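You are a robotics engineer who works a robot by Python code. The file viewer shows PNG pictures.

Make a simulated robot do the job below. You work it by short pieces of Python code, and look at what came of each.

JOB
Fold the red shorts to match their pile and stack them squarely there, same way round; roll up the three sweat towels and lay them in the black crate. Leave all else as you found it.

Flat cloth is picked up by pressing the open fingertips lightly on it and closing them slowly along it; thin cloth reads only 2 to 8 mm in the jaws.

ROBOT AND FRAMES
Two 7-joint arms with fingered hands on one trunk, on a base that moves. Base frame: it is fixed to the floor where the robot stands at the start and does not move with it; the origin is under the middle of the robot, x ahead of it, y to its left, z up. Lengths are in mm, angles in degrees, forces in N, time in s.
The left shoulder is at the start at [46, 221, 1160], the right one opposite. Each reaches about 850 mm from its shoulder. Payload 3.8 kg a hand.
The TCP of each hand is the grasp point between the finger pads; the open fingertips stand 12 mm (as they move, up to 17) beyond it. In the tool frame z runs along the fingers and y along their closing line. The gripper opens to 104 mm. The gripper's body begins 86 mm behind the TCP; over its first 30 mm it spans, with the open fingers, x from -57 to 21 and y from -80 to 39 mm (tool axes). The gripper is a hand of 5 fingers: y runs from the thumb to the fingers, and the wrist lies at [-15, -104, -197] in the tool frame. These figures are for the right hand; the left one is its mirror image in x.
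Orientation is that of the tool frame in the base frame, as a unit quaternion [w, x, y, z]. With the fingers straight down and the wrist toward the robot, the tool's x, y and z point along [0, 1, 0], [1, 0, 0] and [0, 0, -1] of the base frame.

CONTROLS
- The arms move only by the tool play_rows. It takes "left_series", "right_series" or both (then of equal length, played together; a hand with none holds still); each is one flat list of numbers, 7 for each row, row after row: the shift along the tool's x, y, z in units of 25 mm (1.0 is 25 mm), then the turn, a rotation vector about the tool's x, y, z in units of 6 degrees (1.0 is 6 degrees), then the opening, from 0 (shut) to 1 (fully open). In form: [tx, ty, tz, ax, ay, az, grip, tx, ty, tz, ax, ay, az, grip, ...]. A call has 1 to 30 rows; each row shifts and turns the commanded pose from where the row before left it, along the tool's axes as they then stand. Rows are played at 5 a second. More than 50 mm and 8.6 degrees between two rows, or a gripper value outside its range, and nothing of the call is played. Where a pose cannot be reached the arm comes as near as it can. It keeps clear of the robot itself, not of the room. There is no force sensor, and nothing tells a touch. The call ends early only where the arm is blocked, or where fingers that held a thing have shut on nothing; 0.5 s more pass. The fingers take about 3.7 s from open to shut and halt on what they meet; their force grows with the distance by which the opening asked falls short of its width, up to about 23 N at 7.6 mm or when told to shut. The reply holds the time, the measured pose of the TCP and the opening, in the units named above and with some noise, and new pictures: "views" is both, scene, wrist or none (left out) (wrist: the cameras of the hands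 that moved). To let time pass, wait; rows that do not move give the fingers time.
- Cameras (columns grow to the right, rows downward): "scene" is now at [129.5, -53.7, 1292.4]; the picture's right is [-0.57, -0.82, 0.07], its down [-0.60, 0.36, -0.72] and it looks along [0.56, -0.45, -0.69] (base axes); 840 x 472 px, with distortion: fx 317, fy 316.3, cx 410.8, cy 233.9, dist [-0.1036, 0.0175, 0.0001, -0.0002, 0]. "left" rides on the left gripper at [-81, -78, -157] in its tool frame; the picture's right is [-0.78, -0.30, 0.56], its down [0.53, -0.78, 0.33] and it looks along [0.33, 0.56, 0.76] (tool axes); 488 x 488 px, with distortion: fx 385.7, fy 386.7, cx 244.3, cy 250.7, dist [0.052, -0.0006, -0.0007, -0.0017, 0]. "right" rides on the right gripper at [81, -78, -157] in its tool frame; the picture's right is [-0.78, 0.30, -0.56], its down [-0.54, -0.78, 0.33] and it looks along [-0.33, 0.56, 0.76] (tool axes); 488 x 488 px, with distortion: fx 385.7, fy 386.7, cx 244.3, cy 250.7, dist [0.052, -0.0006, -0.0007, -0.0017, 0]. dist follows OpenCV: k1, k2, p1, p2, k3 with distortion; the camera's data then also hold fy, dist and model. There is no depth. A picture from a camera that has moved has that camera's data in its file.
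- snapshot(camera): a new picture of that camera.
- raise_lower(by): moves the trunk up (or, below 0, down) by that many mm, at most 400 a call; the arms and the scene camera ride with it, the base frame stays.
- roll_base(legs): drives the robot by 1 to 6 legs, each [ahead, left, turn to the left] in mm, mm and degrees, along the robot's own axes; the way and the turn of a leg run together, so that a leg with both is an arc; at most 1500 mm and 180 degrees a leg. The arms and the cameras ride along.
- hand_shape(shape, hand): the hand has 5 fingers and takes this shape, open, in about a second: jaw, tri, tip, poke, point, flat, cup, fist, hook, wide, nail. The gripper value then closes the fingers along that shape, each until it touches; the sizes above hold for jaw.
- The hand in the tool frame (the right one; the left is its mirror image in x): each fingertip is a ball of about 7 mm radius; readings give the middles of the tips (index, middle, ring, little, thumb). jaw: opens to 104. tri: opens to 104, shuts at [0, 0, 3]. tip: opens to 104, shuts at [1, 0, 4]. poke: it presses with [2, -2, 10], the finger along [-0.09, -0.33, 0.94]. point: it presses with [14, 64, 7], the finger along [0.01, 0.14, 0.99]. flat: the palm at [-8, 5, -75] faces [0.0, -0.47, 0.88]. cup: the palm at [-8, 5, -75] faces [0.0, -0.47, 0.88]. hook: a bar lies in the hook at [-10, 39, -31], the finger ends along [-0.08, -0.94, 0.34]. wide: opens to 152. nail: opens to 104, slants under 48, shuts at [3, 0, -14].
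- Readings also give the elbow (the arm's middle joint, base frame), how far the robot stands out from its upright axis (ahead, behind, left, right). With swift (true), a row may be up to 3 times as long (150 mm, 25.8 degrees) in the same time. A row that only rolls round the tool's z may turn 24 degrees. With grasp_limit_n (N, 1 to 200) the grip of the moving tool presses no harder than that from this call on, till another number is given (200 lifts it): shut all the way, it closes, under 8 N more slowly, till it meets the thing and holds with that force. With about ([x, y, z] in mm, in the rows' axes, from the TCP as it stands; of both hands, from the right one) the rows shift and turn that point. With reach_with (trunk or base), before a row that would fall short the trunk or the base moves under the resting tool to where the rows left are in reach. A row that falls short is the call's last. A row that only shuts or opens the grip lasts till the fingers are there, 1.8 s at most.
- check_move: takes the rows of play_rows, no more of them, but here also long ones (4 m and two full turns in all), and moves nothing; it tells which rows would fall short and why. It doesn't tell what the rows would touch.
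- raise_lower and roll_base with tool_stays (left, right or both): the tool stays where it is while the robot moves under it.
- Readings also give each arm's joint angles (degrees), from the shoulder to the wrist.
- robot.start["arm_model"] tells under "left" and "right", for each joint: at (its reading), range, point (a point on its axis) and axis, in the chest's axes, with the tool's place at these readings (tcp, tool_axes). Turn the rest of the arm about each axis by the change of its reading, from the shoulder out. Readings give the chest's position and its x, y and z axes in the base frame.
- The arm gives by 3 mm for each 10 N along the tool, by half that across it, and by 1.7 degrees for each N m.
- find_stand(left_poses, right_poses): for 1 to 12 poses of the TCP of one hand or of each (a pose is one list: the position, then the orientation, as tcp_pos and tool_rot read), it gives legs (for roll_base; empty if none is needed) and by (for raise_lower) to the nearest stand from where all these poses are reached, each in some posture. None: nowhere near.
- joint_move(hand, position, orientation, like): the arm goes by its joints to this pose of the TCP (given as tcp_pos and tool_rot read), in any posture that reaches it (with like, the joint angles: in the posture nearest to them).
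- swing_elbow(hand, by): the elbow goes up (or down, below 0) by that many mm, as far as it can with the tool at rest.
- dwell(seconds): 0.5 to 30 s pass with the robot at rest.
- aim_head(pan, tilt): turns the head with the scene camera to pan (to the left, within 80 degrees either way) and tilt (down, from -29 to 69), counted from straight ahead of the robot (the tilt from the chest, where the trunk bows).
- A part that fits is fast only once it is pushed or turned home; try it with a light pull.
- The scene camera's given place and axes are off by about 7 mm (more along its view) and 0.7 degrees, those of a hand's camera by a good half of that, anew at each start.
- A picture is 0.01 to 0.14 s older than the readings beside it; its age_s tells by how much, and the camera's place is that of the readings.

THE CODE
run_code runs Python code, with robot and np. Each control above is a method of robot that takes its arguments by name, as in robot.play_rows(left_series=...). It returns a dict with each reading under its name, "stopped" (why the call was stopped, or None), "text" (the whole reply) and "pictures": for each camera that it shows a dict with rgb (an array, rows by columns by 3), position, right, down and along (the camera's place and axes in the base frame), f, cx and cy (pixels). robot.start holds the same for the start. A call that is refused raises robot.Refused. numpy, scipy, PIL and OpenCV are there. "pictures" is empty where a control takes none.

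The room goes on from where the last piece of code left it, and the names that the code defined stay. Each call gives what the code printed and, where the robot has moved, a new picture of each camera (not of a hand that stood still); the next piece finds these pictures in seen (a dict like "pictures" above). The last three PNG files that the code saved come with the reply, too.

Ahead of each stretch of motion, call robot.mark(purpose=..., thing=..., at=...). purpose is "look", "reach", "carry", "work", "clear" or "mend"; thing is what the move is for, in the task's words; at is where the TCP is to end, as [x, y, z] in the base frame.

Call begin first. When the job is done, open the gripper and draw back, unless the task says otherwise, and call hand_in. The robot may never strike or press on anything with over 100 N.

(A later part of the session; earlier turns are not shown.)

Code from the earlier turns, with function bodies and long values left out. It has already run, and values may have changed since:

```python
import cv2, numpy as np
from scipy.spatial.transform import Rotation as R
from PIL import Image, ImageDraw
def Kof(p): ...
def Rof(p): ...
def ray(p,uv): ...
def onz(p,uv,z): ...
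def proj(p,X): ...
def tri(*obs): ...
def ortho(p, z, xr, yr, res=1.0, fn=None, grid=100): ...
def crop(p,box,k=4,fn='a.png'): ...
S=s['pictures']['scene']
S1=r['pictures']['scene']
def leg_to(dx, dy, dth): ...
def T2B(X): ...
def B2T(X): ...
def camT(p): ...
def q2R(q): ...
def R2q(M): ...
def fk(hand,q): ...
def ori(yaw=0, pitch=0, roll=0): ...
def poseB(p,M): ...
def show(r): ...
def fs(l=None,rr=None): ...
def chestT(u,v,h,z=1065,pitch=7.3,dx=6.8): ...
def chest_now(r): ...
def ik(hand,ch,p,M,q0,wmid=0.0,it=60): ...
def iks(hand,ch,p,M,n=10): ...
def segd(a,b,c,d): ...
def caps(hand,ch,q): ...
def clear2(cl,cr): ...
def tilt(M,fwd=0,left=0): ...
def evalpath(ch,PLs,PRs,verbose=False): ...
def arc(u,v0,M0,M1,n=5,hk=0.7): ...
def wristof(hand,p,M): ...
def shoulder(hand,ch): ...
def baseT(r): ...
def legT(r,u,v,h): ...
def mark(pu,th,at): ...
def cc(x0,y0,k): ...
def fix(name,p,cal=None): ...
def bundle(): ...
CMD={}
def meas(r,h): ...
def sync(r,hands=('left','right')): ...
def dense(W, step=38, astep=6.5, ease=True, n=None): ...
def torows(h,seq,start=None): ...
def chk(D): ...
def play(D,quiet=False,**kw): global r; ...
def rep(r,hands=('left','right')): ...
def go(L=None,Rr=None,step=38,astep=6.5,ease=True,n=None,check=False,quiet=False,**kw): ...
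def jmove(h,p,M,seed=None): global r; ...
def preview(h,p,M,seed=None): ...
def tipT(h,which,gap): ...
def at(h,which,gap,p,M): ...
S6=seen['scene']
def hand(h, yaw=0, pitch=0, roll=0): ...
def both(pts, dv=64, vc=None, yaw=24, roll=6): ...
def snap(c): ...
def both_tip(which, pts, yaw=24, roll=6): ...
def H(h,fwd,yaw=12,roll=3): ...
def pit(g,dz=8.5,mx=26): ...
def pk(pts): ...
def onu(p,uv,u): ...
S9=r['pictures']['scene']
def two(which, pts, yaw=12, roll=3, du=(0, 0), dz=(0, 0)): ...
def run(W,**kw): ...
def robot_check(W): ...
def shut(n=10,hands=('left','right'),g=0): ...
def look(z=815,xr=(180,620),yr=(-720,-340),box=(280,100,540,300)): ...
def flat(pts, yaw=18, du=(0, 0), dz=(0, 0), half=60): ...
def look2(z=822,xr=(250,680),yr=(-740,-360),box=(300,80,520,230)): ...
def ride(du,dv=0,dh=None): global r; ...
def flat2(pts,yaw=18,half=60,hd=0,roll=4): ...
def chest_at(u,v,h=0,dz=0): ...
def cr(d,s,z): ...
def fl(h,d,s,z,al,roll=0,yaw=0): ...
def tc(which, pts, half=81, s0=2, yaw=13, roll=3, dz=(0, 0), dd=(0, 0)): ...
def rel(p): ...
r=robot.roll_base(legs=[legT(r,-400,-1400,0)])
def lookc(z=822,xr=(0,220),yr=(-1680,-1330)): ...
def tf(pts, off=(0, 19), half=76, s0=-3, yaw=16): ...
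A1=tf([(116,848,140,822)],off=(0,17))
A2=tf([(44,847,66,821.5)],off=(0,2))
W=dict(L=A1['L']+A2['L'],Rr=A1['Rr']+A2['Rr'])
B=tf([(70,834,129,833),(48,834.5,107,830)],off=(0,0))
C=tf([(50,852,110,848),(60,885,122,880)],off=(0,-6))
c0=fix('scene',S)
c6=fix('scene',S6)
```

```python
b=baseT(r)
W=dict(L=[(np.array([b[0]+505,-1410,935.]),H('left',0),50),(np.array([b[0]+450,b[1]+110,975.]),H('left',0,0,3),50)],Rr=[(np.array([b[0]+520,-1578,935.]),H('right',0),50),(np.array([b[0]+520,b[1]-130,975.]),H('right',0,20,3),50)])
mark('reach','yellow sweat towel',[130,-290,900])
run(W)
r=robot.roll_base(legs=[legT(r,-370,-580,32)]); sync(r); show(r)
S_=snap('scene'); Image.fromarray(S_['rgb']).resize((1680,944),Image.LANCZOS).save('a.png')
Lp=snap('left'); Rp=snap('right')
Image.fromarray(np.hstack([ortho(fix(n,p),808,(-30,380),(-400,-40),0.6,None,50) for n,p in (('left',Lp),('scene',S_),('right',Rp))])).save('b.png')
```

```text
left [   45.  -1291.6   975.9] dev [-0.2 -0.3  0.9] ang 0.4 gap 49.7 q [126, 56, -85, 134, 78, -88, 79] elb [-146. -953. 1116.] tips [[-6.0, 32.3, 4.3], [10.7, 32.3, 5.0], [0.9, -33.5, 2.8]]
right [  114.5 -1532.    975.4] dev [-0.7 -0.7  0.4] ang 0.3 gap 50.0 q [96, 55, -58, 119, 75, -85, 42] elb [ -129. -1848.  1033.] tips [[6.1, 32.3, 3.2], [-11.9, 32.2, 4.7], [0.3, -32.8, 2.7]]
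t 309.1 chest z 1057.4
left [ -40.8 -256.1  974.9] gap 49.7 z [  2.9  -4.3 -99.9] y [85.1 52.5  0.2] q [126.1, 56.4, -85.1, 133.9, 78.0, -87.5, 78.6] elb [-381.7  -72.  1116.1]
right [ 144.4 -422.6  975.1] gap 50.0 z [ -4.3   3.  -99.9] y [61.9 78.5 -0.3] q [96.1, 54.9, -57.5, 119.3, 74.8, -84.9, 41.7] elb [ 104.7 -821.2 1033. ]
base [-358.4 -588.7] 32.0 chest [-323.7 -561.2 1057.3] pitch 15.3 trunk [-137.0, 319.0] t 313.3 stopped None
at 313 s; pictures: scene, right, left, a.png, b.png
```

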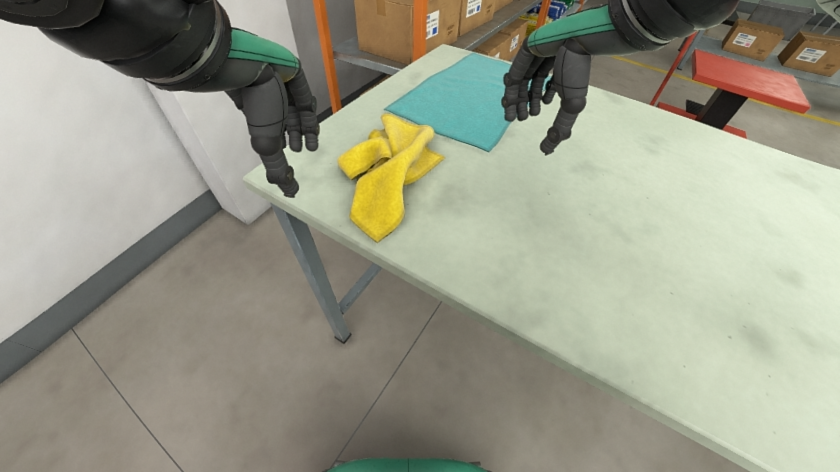

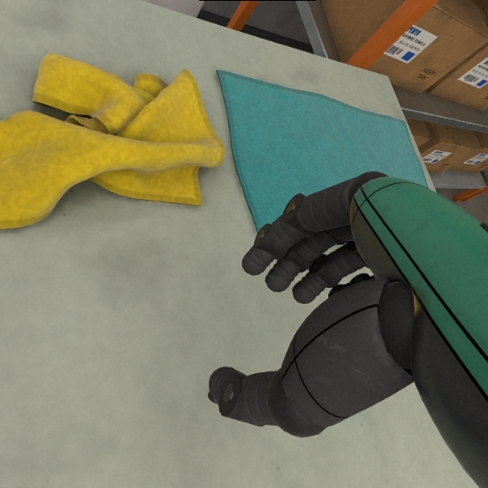

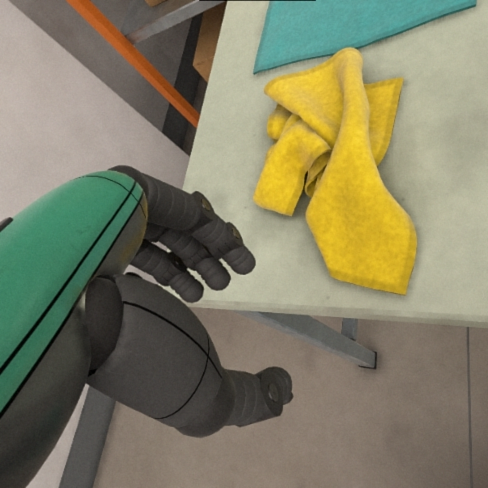

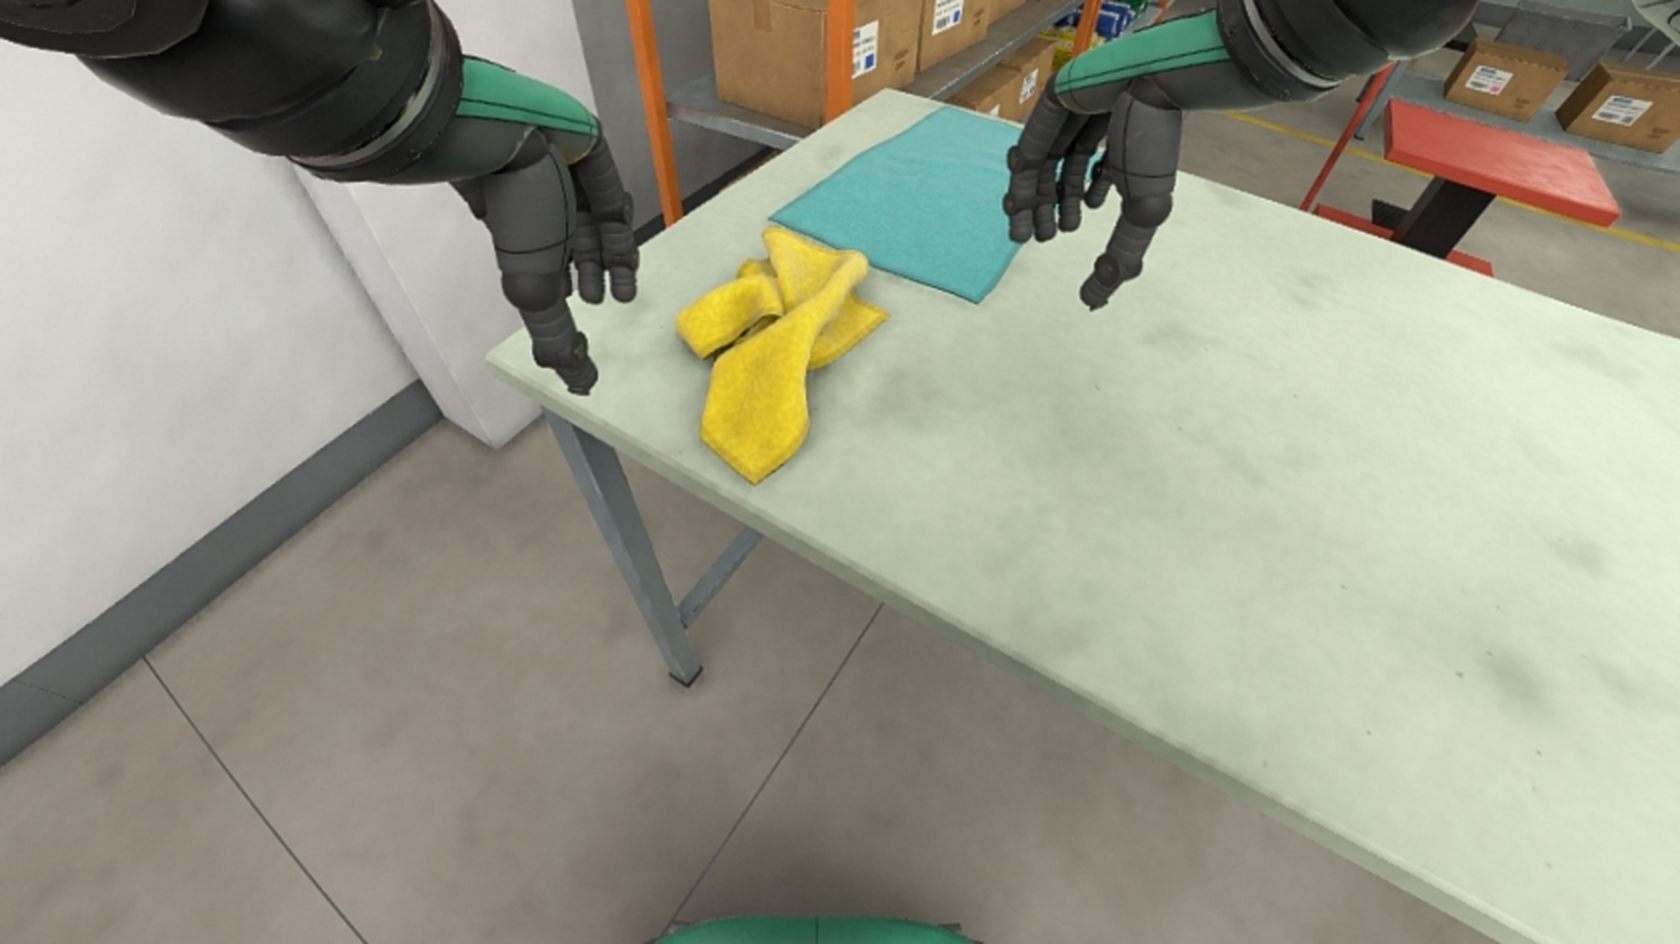

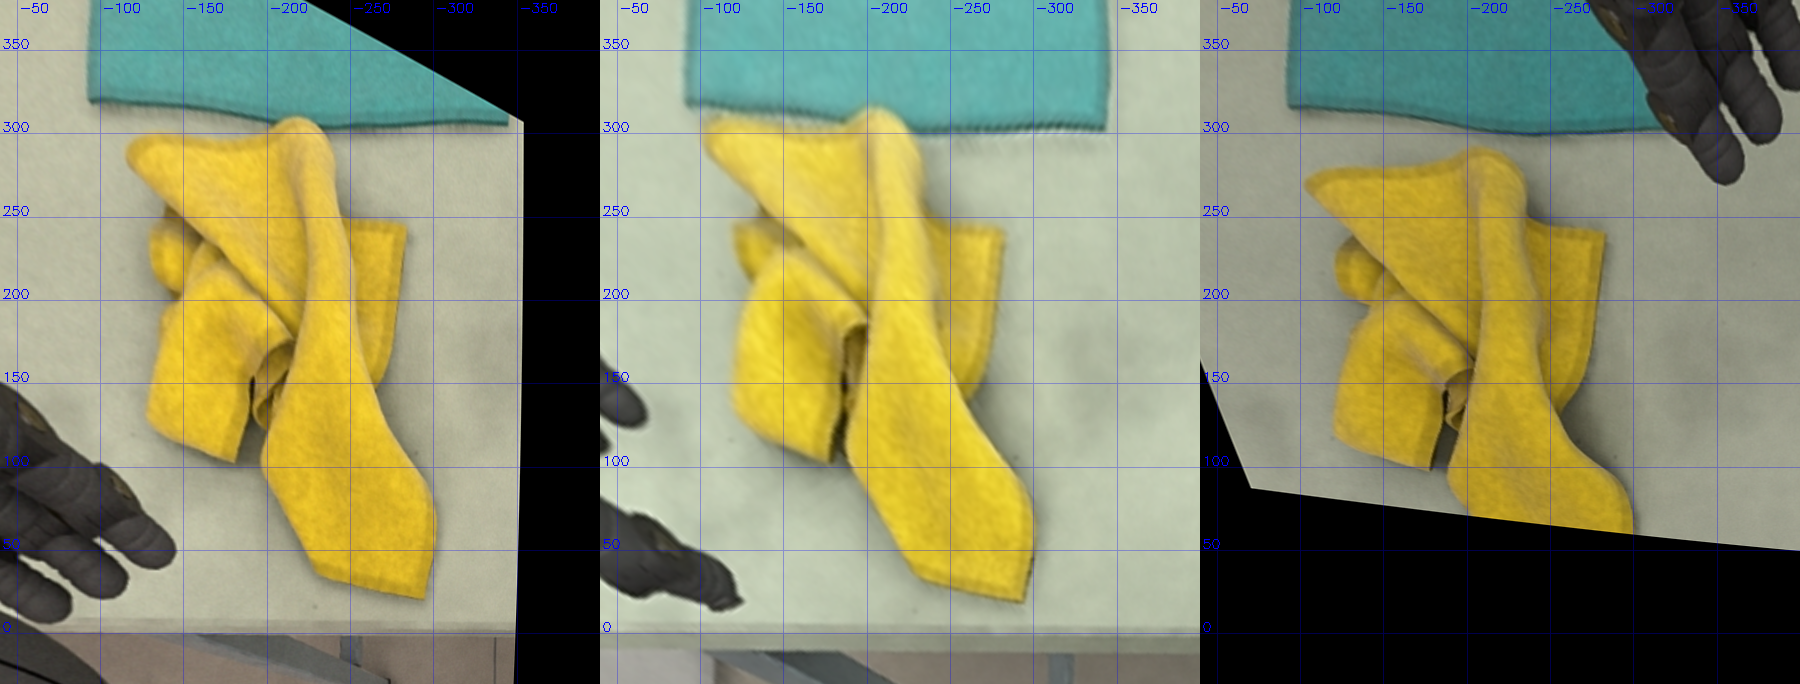

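```python
crop(Lp,(235,30,435,310),5,'a.png'); crop(Rp,(0,40,240,240),6,'b.png'); crop(S9,(70,190,270,430),5,'c.png')
```

```text
at 313 s; pictures: a.png, b.png, c.png
```

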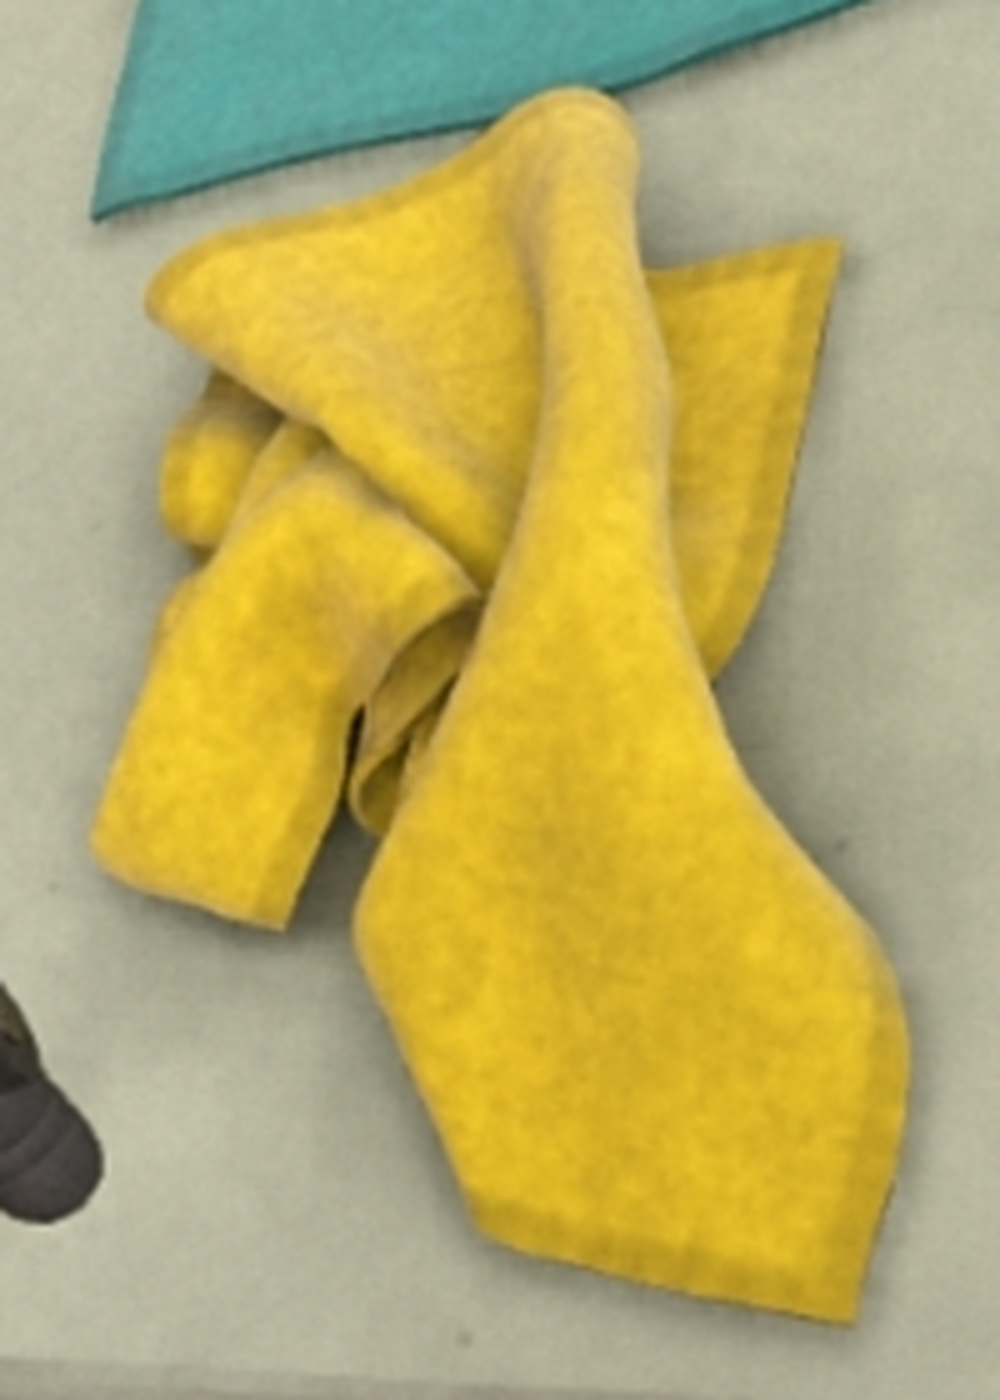

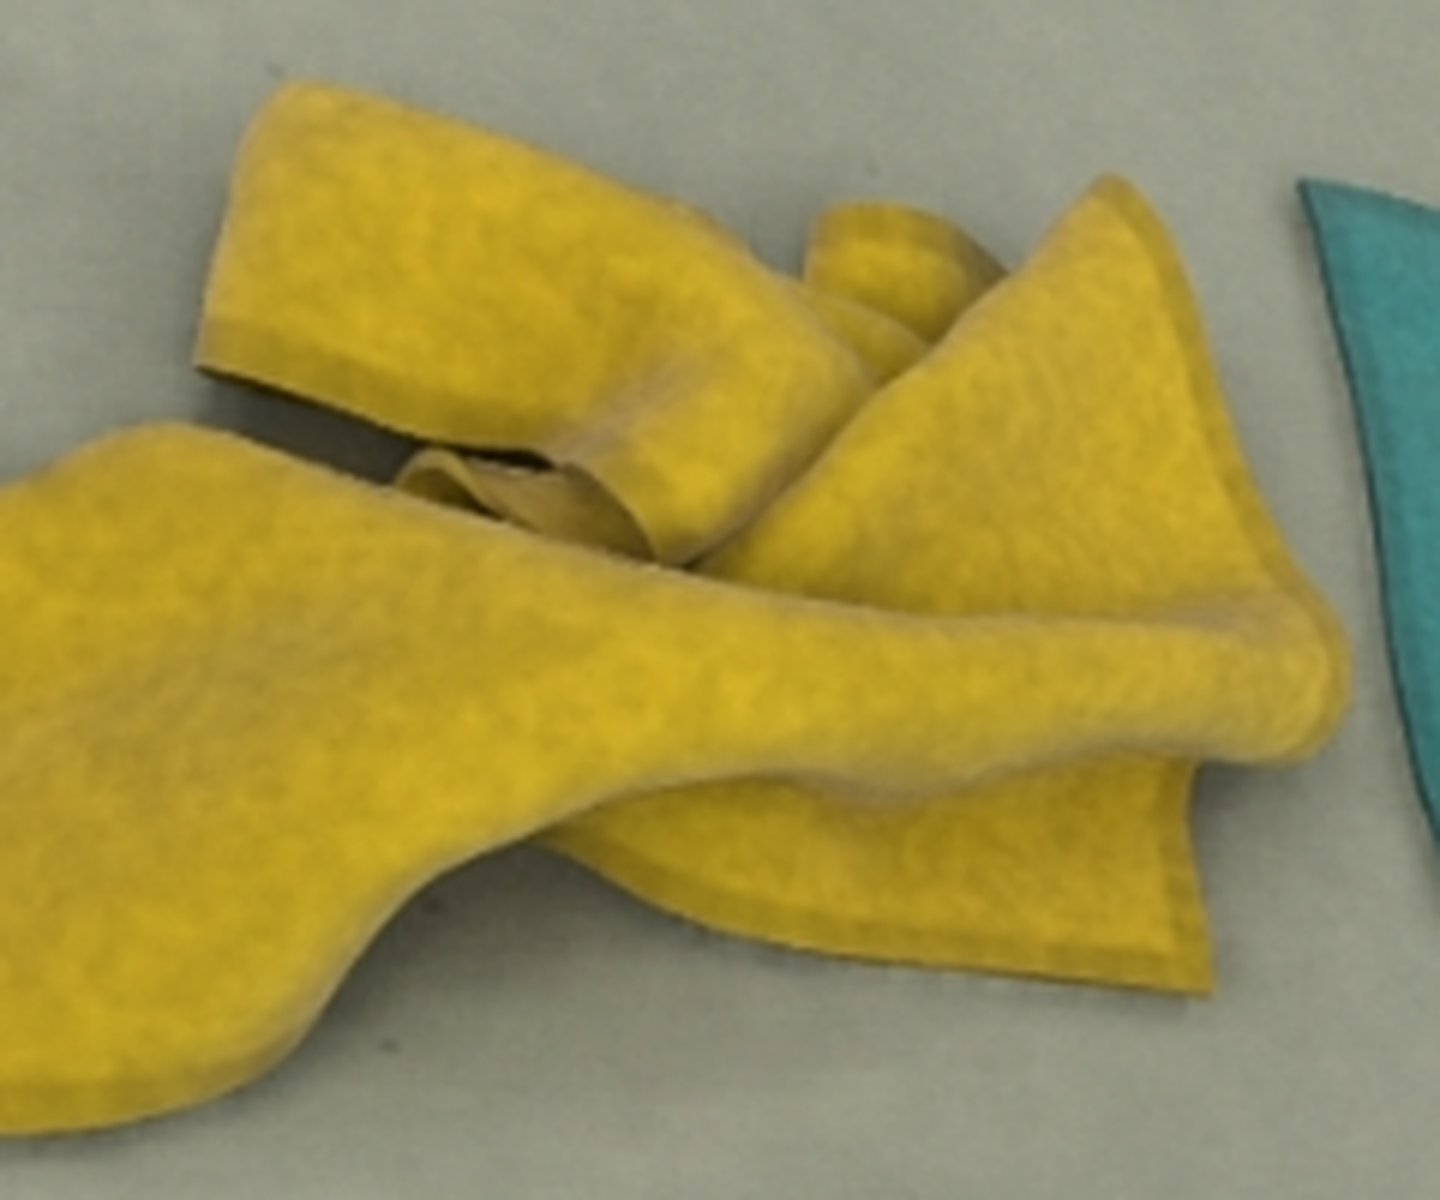

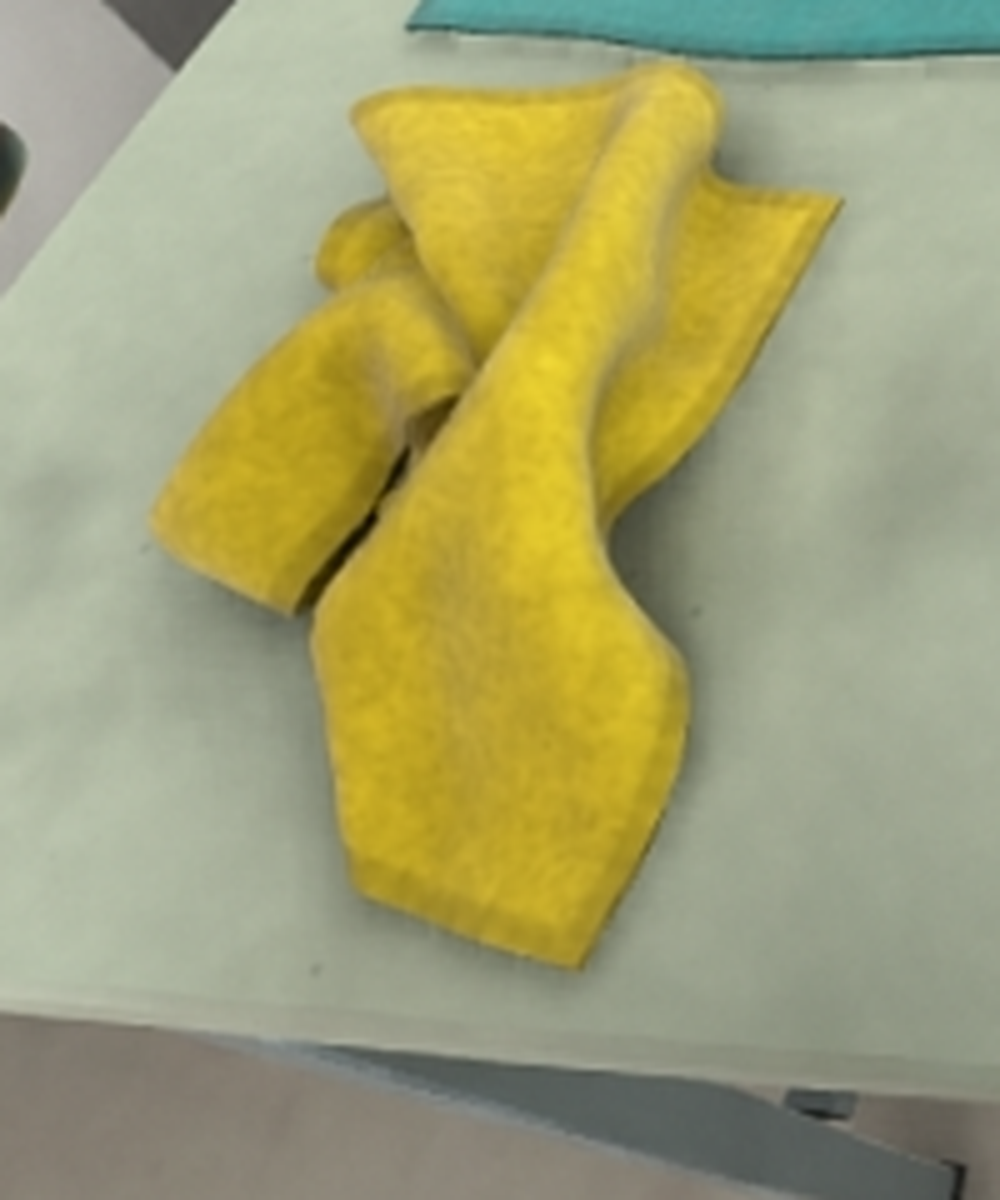

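```python
def ya(h,ax,f,yaw=12,roll=3): return R.from_euler('z',ax,degrees=True).as_matrix()@H(h,f,yaw,roll)
TA=np.array([46,-290.5,0]); TB=np.array([221,-273.5,0]); axA,axB=74,80
dA=np.array([np.cos(np.radians(78)),np.sin(np.radians(78)),0]); dB=np.array([np.cos(np.radians(82)),np.sin(np.radians(82)),0])
def yp(pts):
    return dict(L=[at('left','thumb',g,TA+dA*s+[0,0,z+dl],ya('left',axA,f)) for s,z,f,g,dl in pts],Rr=[at('right','thumb',g,TB+dB*s+[0,0,z],ya('right',axB,f)) for s,z,f,g,dl in pts])
A=yp([(-15,880,14,26,0),(0,830,18,20,0),(0,812.5,20,20,-0.5)])
B=yp([(-18,812.5,13,30,-0.5),(-36,811.5,2.2,42,-0.7)])
go(L=A['L']+B['L'],Rr=A['Rr']+B['Rr'],check=True)
ch=chest_now(r)
for h,k in (('left','L'),('right','Rr')):
    q=np.array(r[h+'_joint angles'])
    for w in A[k]+B[k]:
        q,e,el,wr=ik(h,ch,w[0],w[1],q,0.1); print(h,q.round(),round(e,1),el.round(),wr.round())
```

```text
check 14 rows: every row is in reach
left fingertips at the last pose, as now bent (base frame): [[529.0, -464.0, 813.0], [513.0, -462.0, 813.0], [496.0, -461.0, 816.0], [480.0, -458.0, 827.0], [518.0, -528.0, 812.0]]
right fingertips at the last pose, as now bent (base frame): [[644.0, -387.0, 813.0], [659.0, -379.0, 813.0], [675.0, -372.0, 816.0], [688.0, -363.0, 827.0], [677.0, -443.0, 812.0]]
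left [ 115.   21.  -97.  116.   53. -110.  118.] 0.0 [-213. -139. 1091.] [ -32. -412. 1055.]
left [ 102.   22.  -96.  115.   37. -114.  115.] 0.0 [-212. -136. 1028.] [ -33. -411.  995.]
left [  99.   21.  -98.  115.   32. -114.  115.] 7.9 [-209. -140. 1012.] [ -35. -417.  972.]
left [  96.   22.  -91.  115.   35. -114.  113.] 0.0 [-215. -138.  998.] [ -31. -410.  989.]
left [  97.   24.  -89.  114.   45. -107.  114.] 0.0 [-224. -129. 1006.] [ -22. -389. 1007.]
right [ 82.  30. -52.  79.  84. -62. -24.] 0.0 [ 104. -702.  959.] [ 239. -417. 1055.]
right [ 73.  27. -47.  78.  80. -57. -31.] 0.0 [  89. -700.  920.] [ 239. -417.  995.]
right [ 69.  27. -45.  78.  79. -55. -33.] 0.0 [  80. -703.  903.] [ 238. -422.  972.]
right [ 72.  27. -48.  77.  78. -61. -29.] 0.0 [  88. -699.  918.] [ 239. -415.  990.]
right [ 79.  25. -54.  72.  78. -69. -25.] 0.0 [  96. -680.  943.] [ 243. -392. 1008.]
at 313 s; pictures: scene
```

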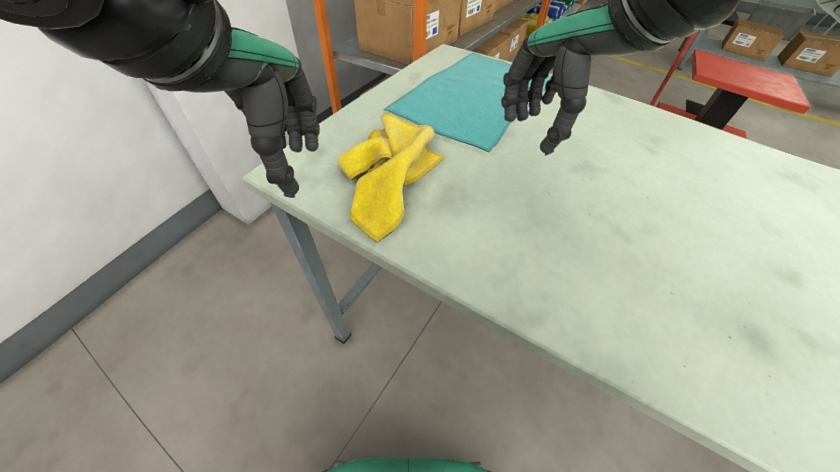

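```python
axA=71
def yp(pts):
    return dict(L=[at('left','thumb',g,TA+dA*s+[0,0,z+dl],ya('left',axA,f*0.65 if f>5 else f,12,7)) for s,z,f,g,dl in pts],Rr=[at('right','thumb',g,TB+dB*s+[0,0,z],ya('right',axB,f)) for s,z,f,g,dl in pts])
A=yp([(-15,880,14,26,0),(0,830,18,20,0),(0,812.5,20,20,-0.5)])
B=yp([(-18,812.5,13,30,-0.5),(-36,811.5,2.2,42,-0.7)])
mark('reach','yellow sweat towel',B['Rr'][-1][0])
if robot_check(dict(L=A['L']+B['L'],Rr=A['Rr']+B['Rr'])):
    go(**A); go(**B,step=12)
def looky(z=808,xr=(-30,330),yr=(-420,-80)):
    S_=snap('scene'); Lp=snap('left'); Rp=snap('right')
    Image.fromarray(np.hstack([Lp['rgb'],Rp['rgb']])).resize((1952,976),Image.LANCZOS).save('a.png')
    Image.fromarray(np.hstack([ortho(fix(n,p),z,xr,yr,0.55,None,50) for n,p in (('left',Lp),('scene',S_),('right',Rp))])).save('b.png')
looky()
```

```text
left [  53.7 -278.1  820.4] dev [-0.4 -1.3  1.6] ang 0.2 gap 22.0 q [113, 25, -107, 119, 46, -98, 124] elb [-227. -127. 1077.] tips [[-6.3, 16.4, 3.7], [11.6, 17.3, 3.3], [-0.3, -17.9, 2.8]]
right [ 219.4 -260.1  822.7] dev [-0.8 -1.6  1.6] ang 0.2 gap 18.7 q [76, 32, -58, 78, 88, -48, -32] elb [  97. -719.  935.] tips [[6.0, 17.2, 3.8], [-10.8, 16.6, 3.5], [0.3, -14.1, 1.9]]
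t 316.5 chest z 1057.4
left [  52.4 -304.3  817.6] dev [-0.1 -2.6  2.7] ang 0.2 gap 41.8 q [112, 27, -103, 118, 53, -93, 122] elb [-231. -122. 1071.] tips [[-6.1, 26.4, 4.1], [11.2, 26.9, 4.0], [0.5, -28.6, 2.5]]
right [ 214.5 -283.5  819.2] dev [-0.7 -2.2  3.6] ang 0.4 gap 42.5 q [85, 28, -63, 72, 85, -64, -24] elb [ 106. -691.  966.] tips [[6.8, 26.8, 4.7], [-12.1, 26.1, 3.8], [-0.2, -31.8, 3.6]]
t 318.6 chest z 1057.3
at 319 s; pictures: scene, right, left, a.png, b.png
```

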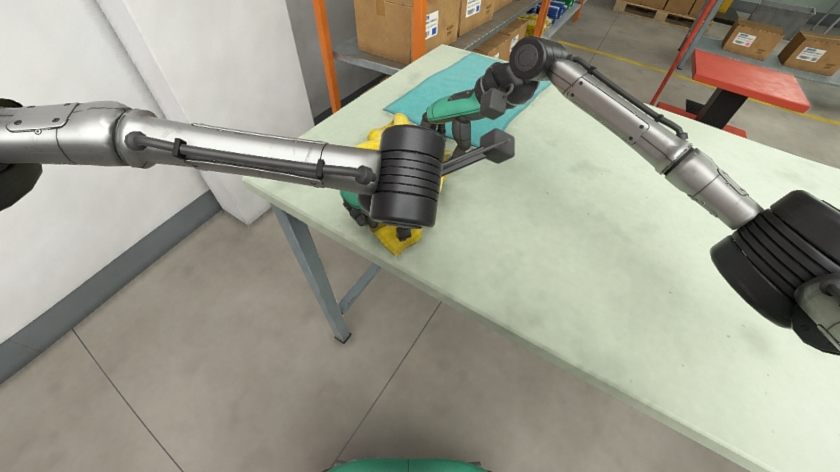

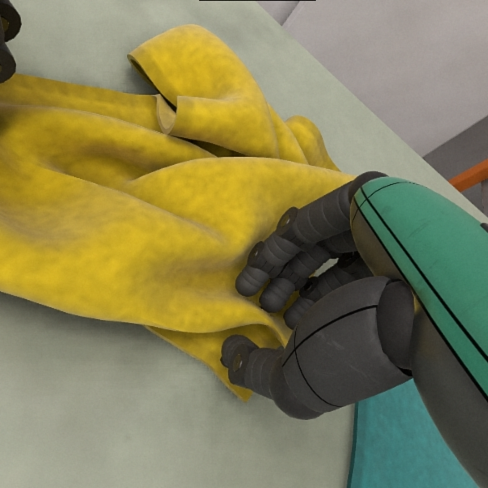

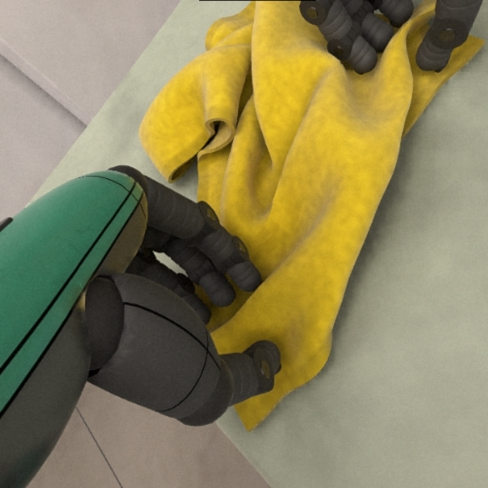

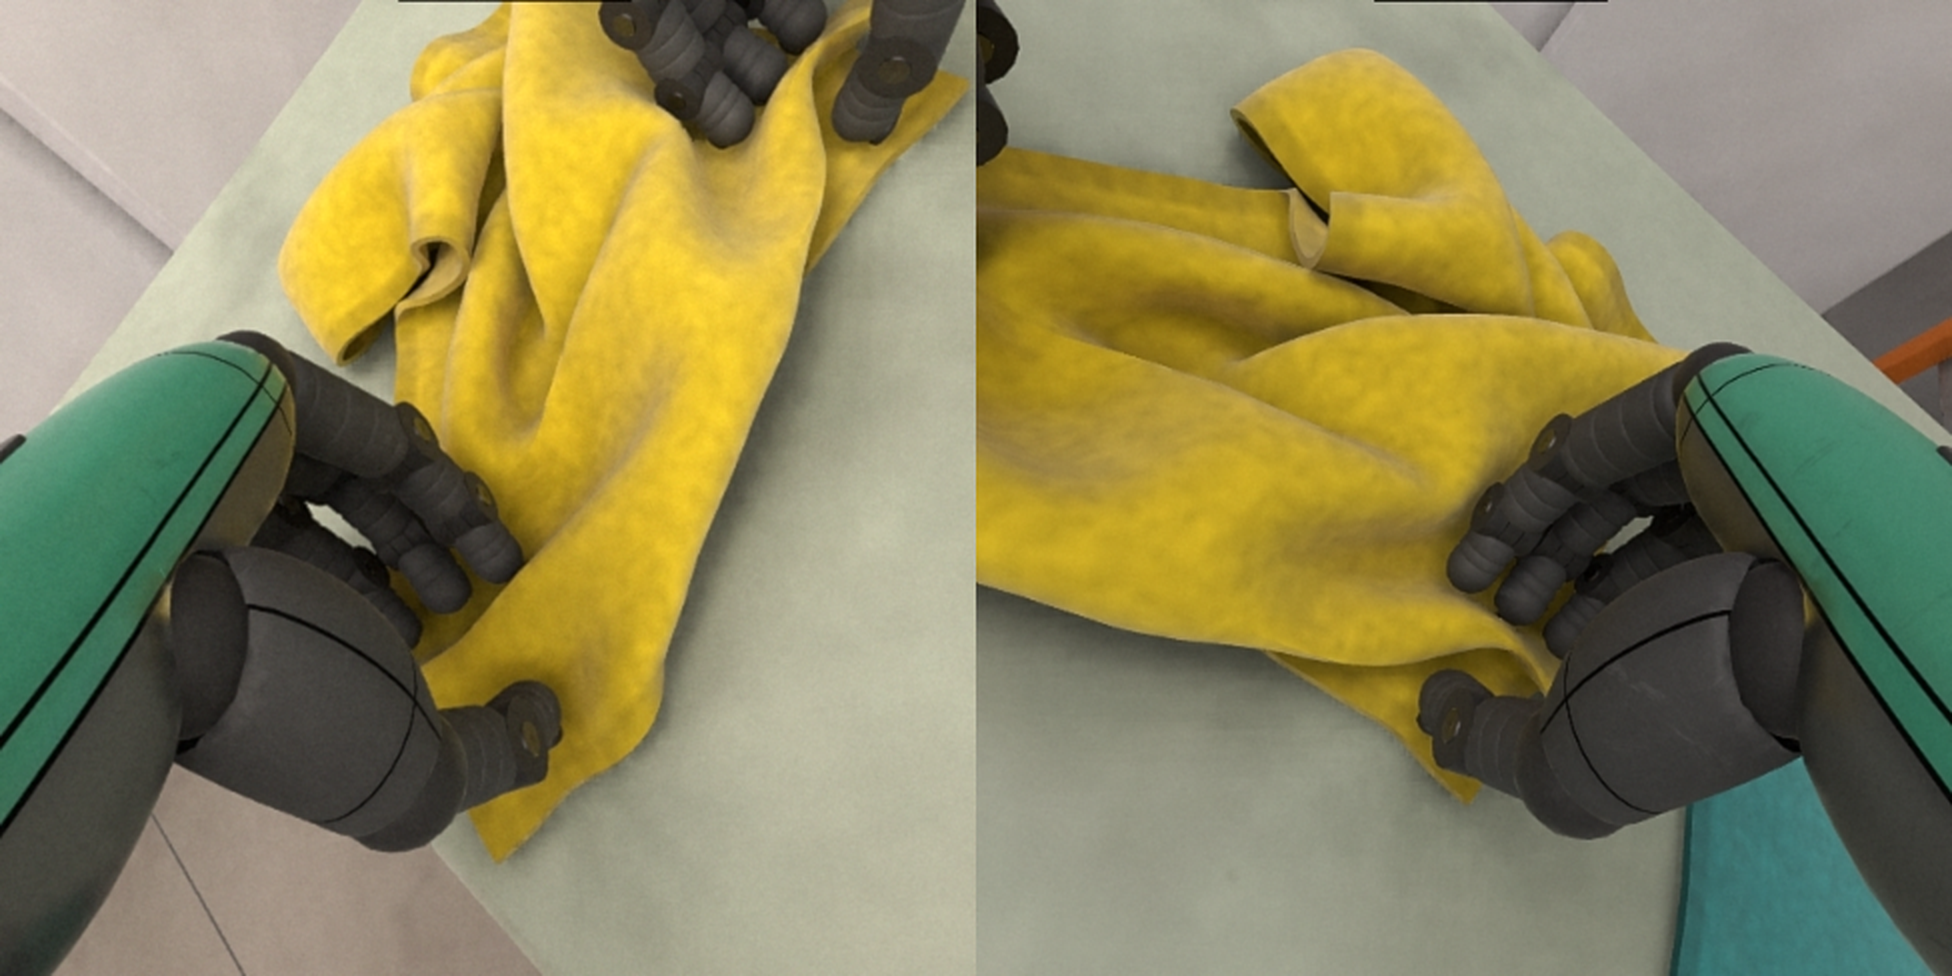

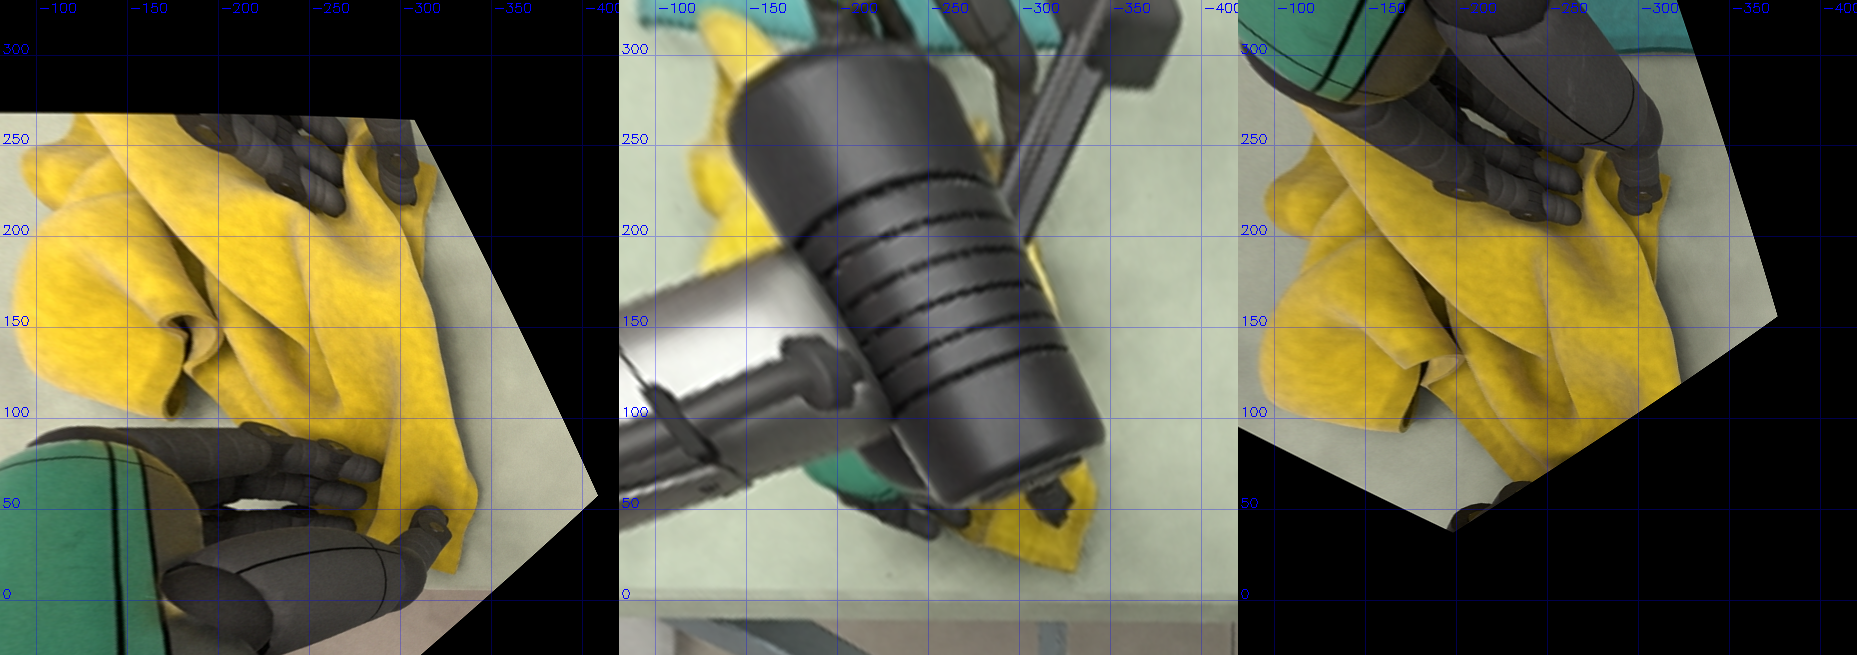

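```python
mark('reach','yellow sweat towel',CMD['right'][0])
shut(9)
looky()
```

```text
left [  53.5 -303.6  816.8] dev [ 0.9 -2.   1.9] ang 0.4 gap 10.1 q [112, 26, -103, 117, 53, -93, 122] elb [-230. -123. 1071.] tips [[-7.2, 12.9, 3.2], [11.1, 10.8, 3.1], [-2.8, -1.7, 0.2]]
right [ 214.7 -283.1  817.3] dev [-0.4 -1.8  1.7] ang 0.5 gap 13.0 q [85, 28, -63, 72, 85, -64, -24] elb [ 106. -692.  965.] tips [[6.0, 15.8, 4.3], [-11.1, 14.5, 2.8], [2.1, -1.5, -0.4]]
t 322.5 chest z 1057.3
at 323 s; pictures: scene, right, left, a.png, b.png
```

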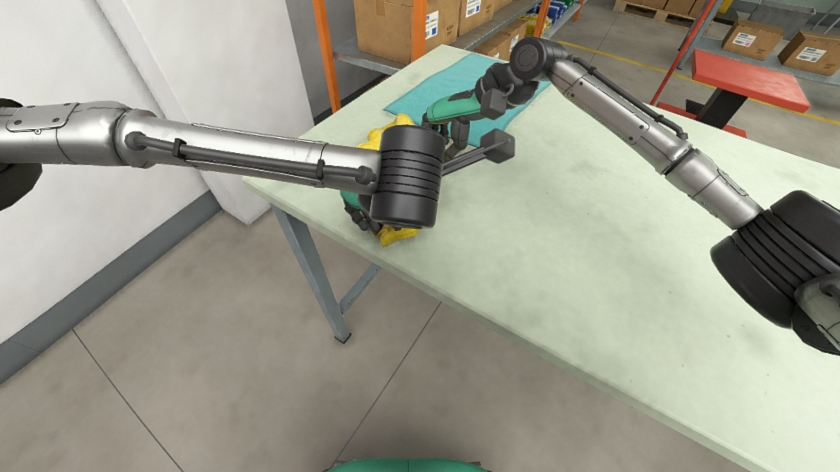

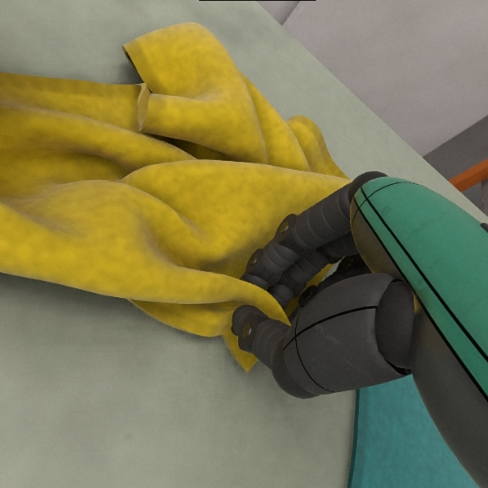

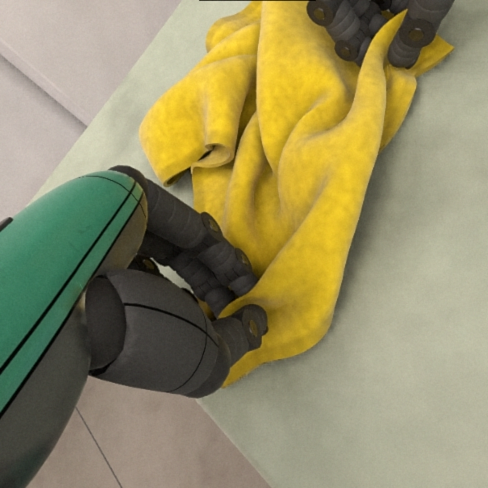

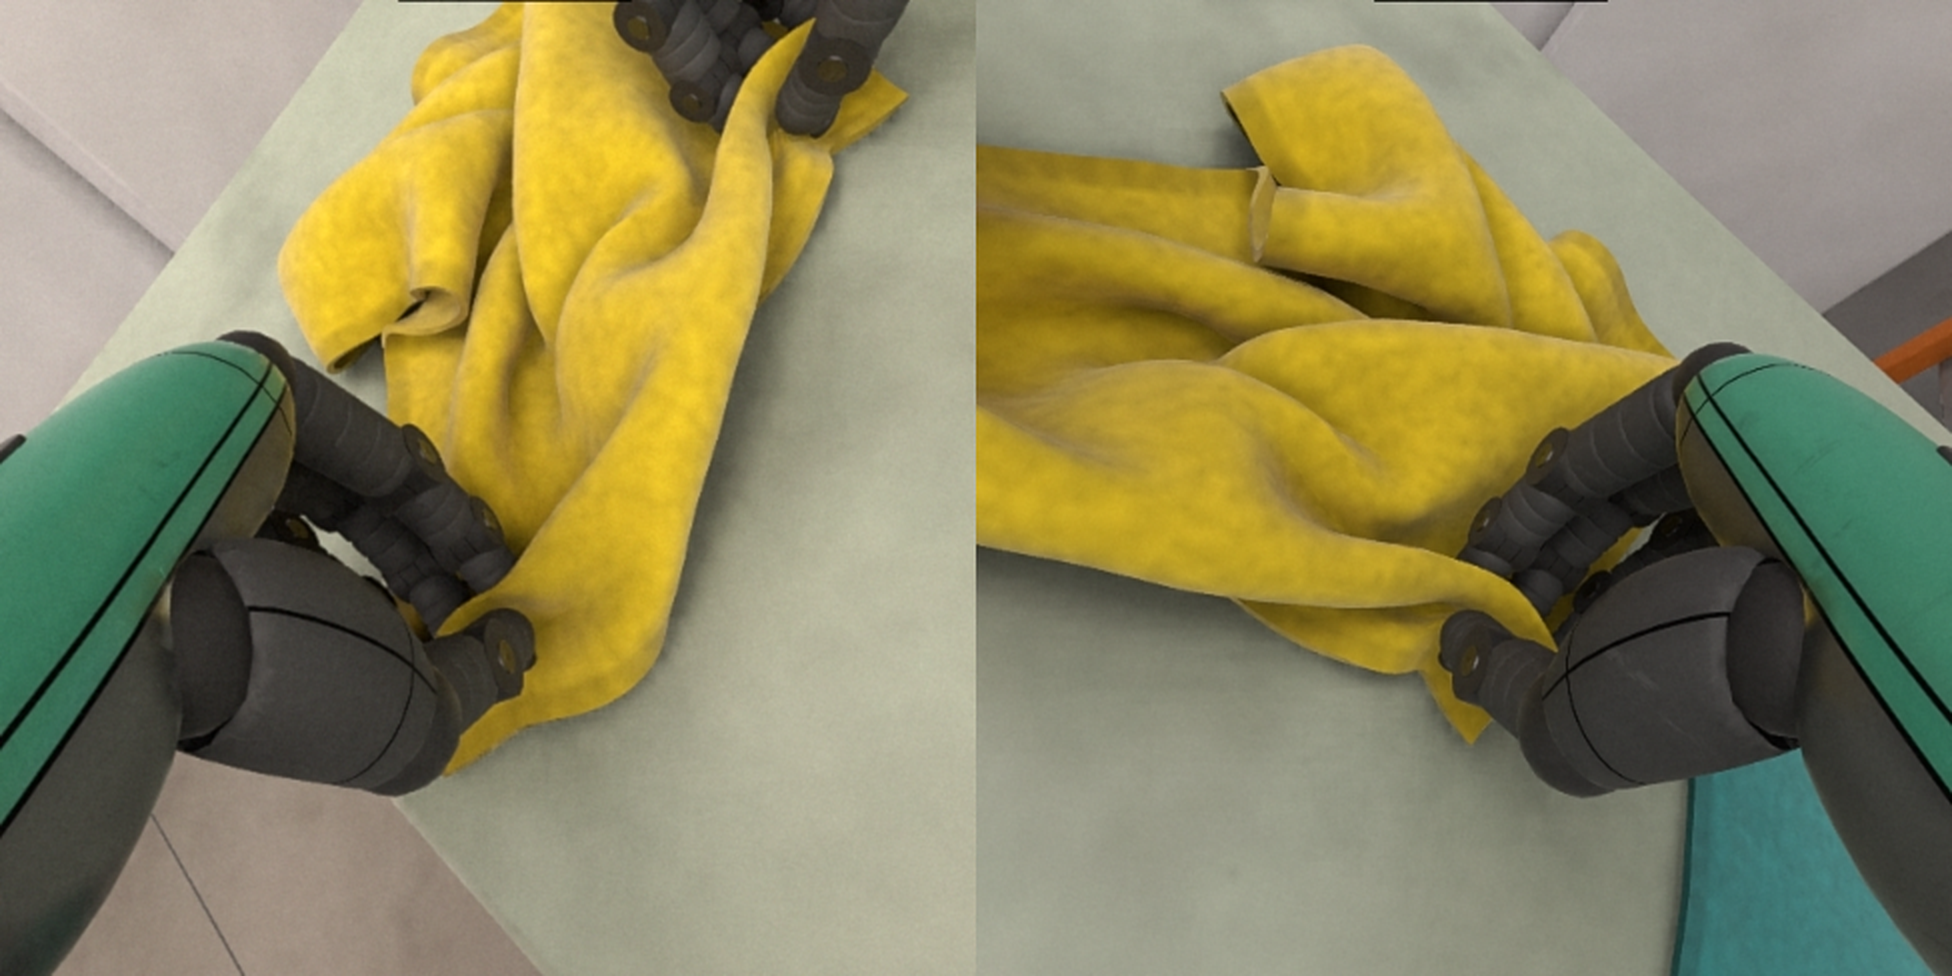

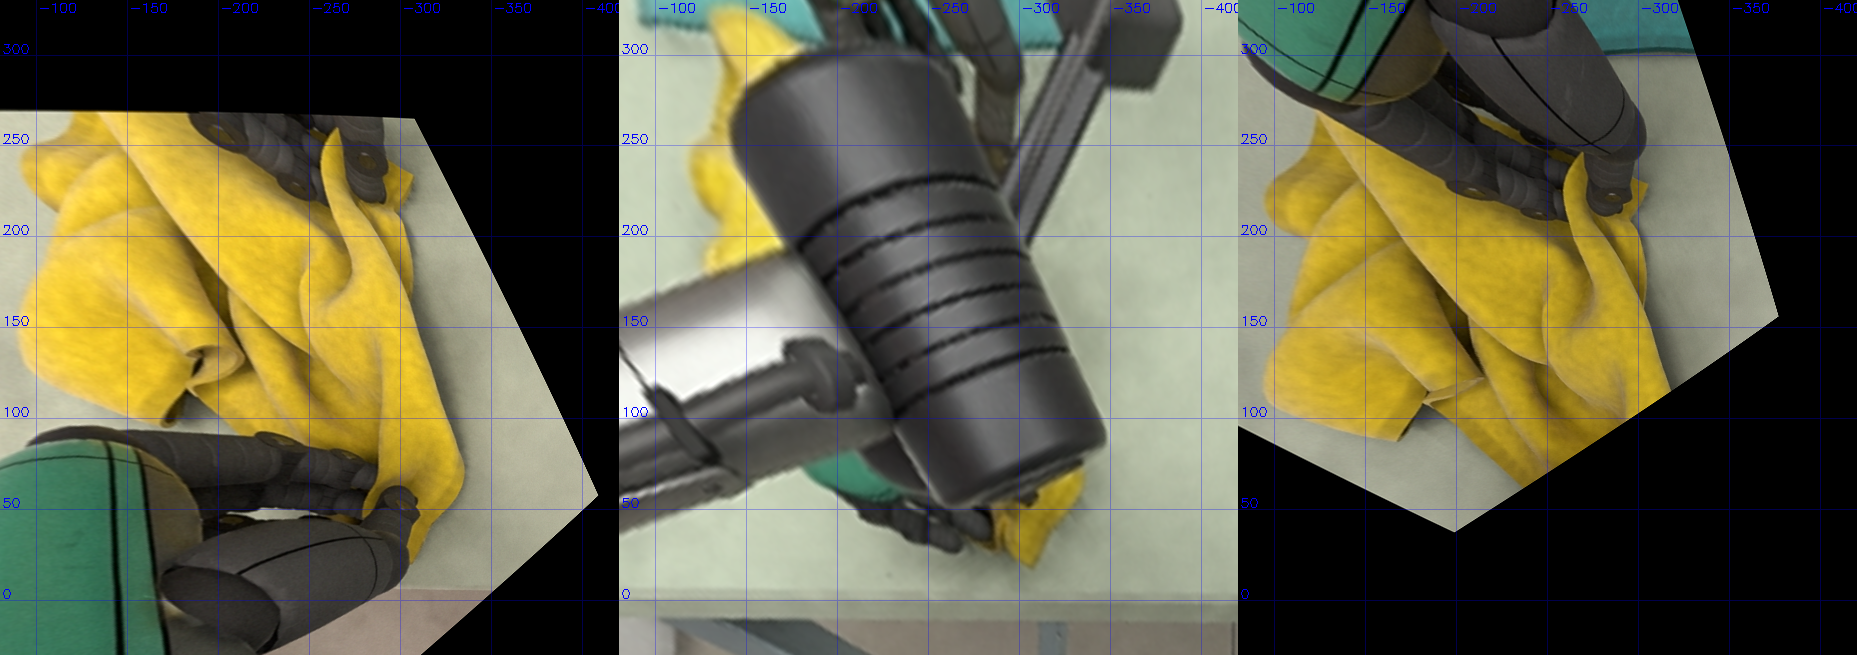

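```python
def hold(pts,g=0):
    L=[];Rr=[]
    for u,v,z,ax,f,half in pts:
        n=np.array([-np.sin(np.radians(ax)),np.cos(np.radians(ax)),0])
        L.append((np.array([u,v,z])+half*n,ya('left',ax,f),g)); Rr.append((np.array([u,v,z])-half*n,ya('right',ax,f),g))
    return dict(L=L,Rr=Rr)
W=hold([(138,-335,900,76,8,86),(150,-350,1060,54,30,91),(150,-300,1225,32,55,93)])
mark('carry','yellow sweat towel',[150,-300,1225])
if robot_check(W): go(**W,step=32)
S_=snap('scene'); Image.fromarray(S_['rgb']).resize((1680,944),Image.LANCZOS).save('a.png')
```

```text
left [ 100.7 -225.8 1227.6] dev [-0.  -4.7  2.6] ang 0.6 gap 6.1 q [147, 46, -95, 118, 40, -64, 72] elb [-363. -106. 1194.] tips [[-5.0, 15.3, 4.2], [11.1, 9.6, 3.1], [-2.9, 0.8, 0.1]]
right [ 198.4 -381.  1226. ] dev [-0.9 -2.2  1. ] ang 0.4 gap 10.4 q [103, 47, -47, 121, 34, -74, 46] elb [ 114. -787. 1061.] tips [[7.4, 14.7, 4.6], [-11.1, 14.9, 5.2], [0.7, -0.8, -0.9]]
t 326.5 chest z 1057.7
at 327 s; pictures: scene, right, left, a.png
```

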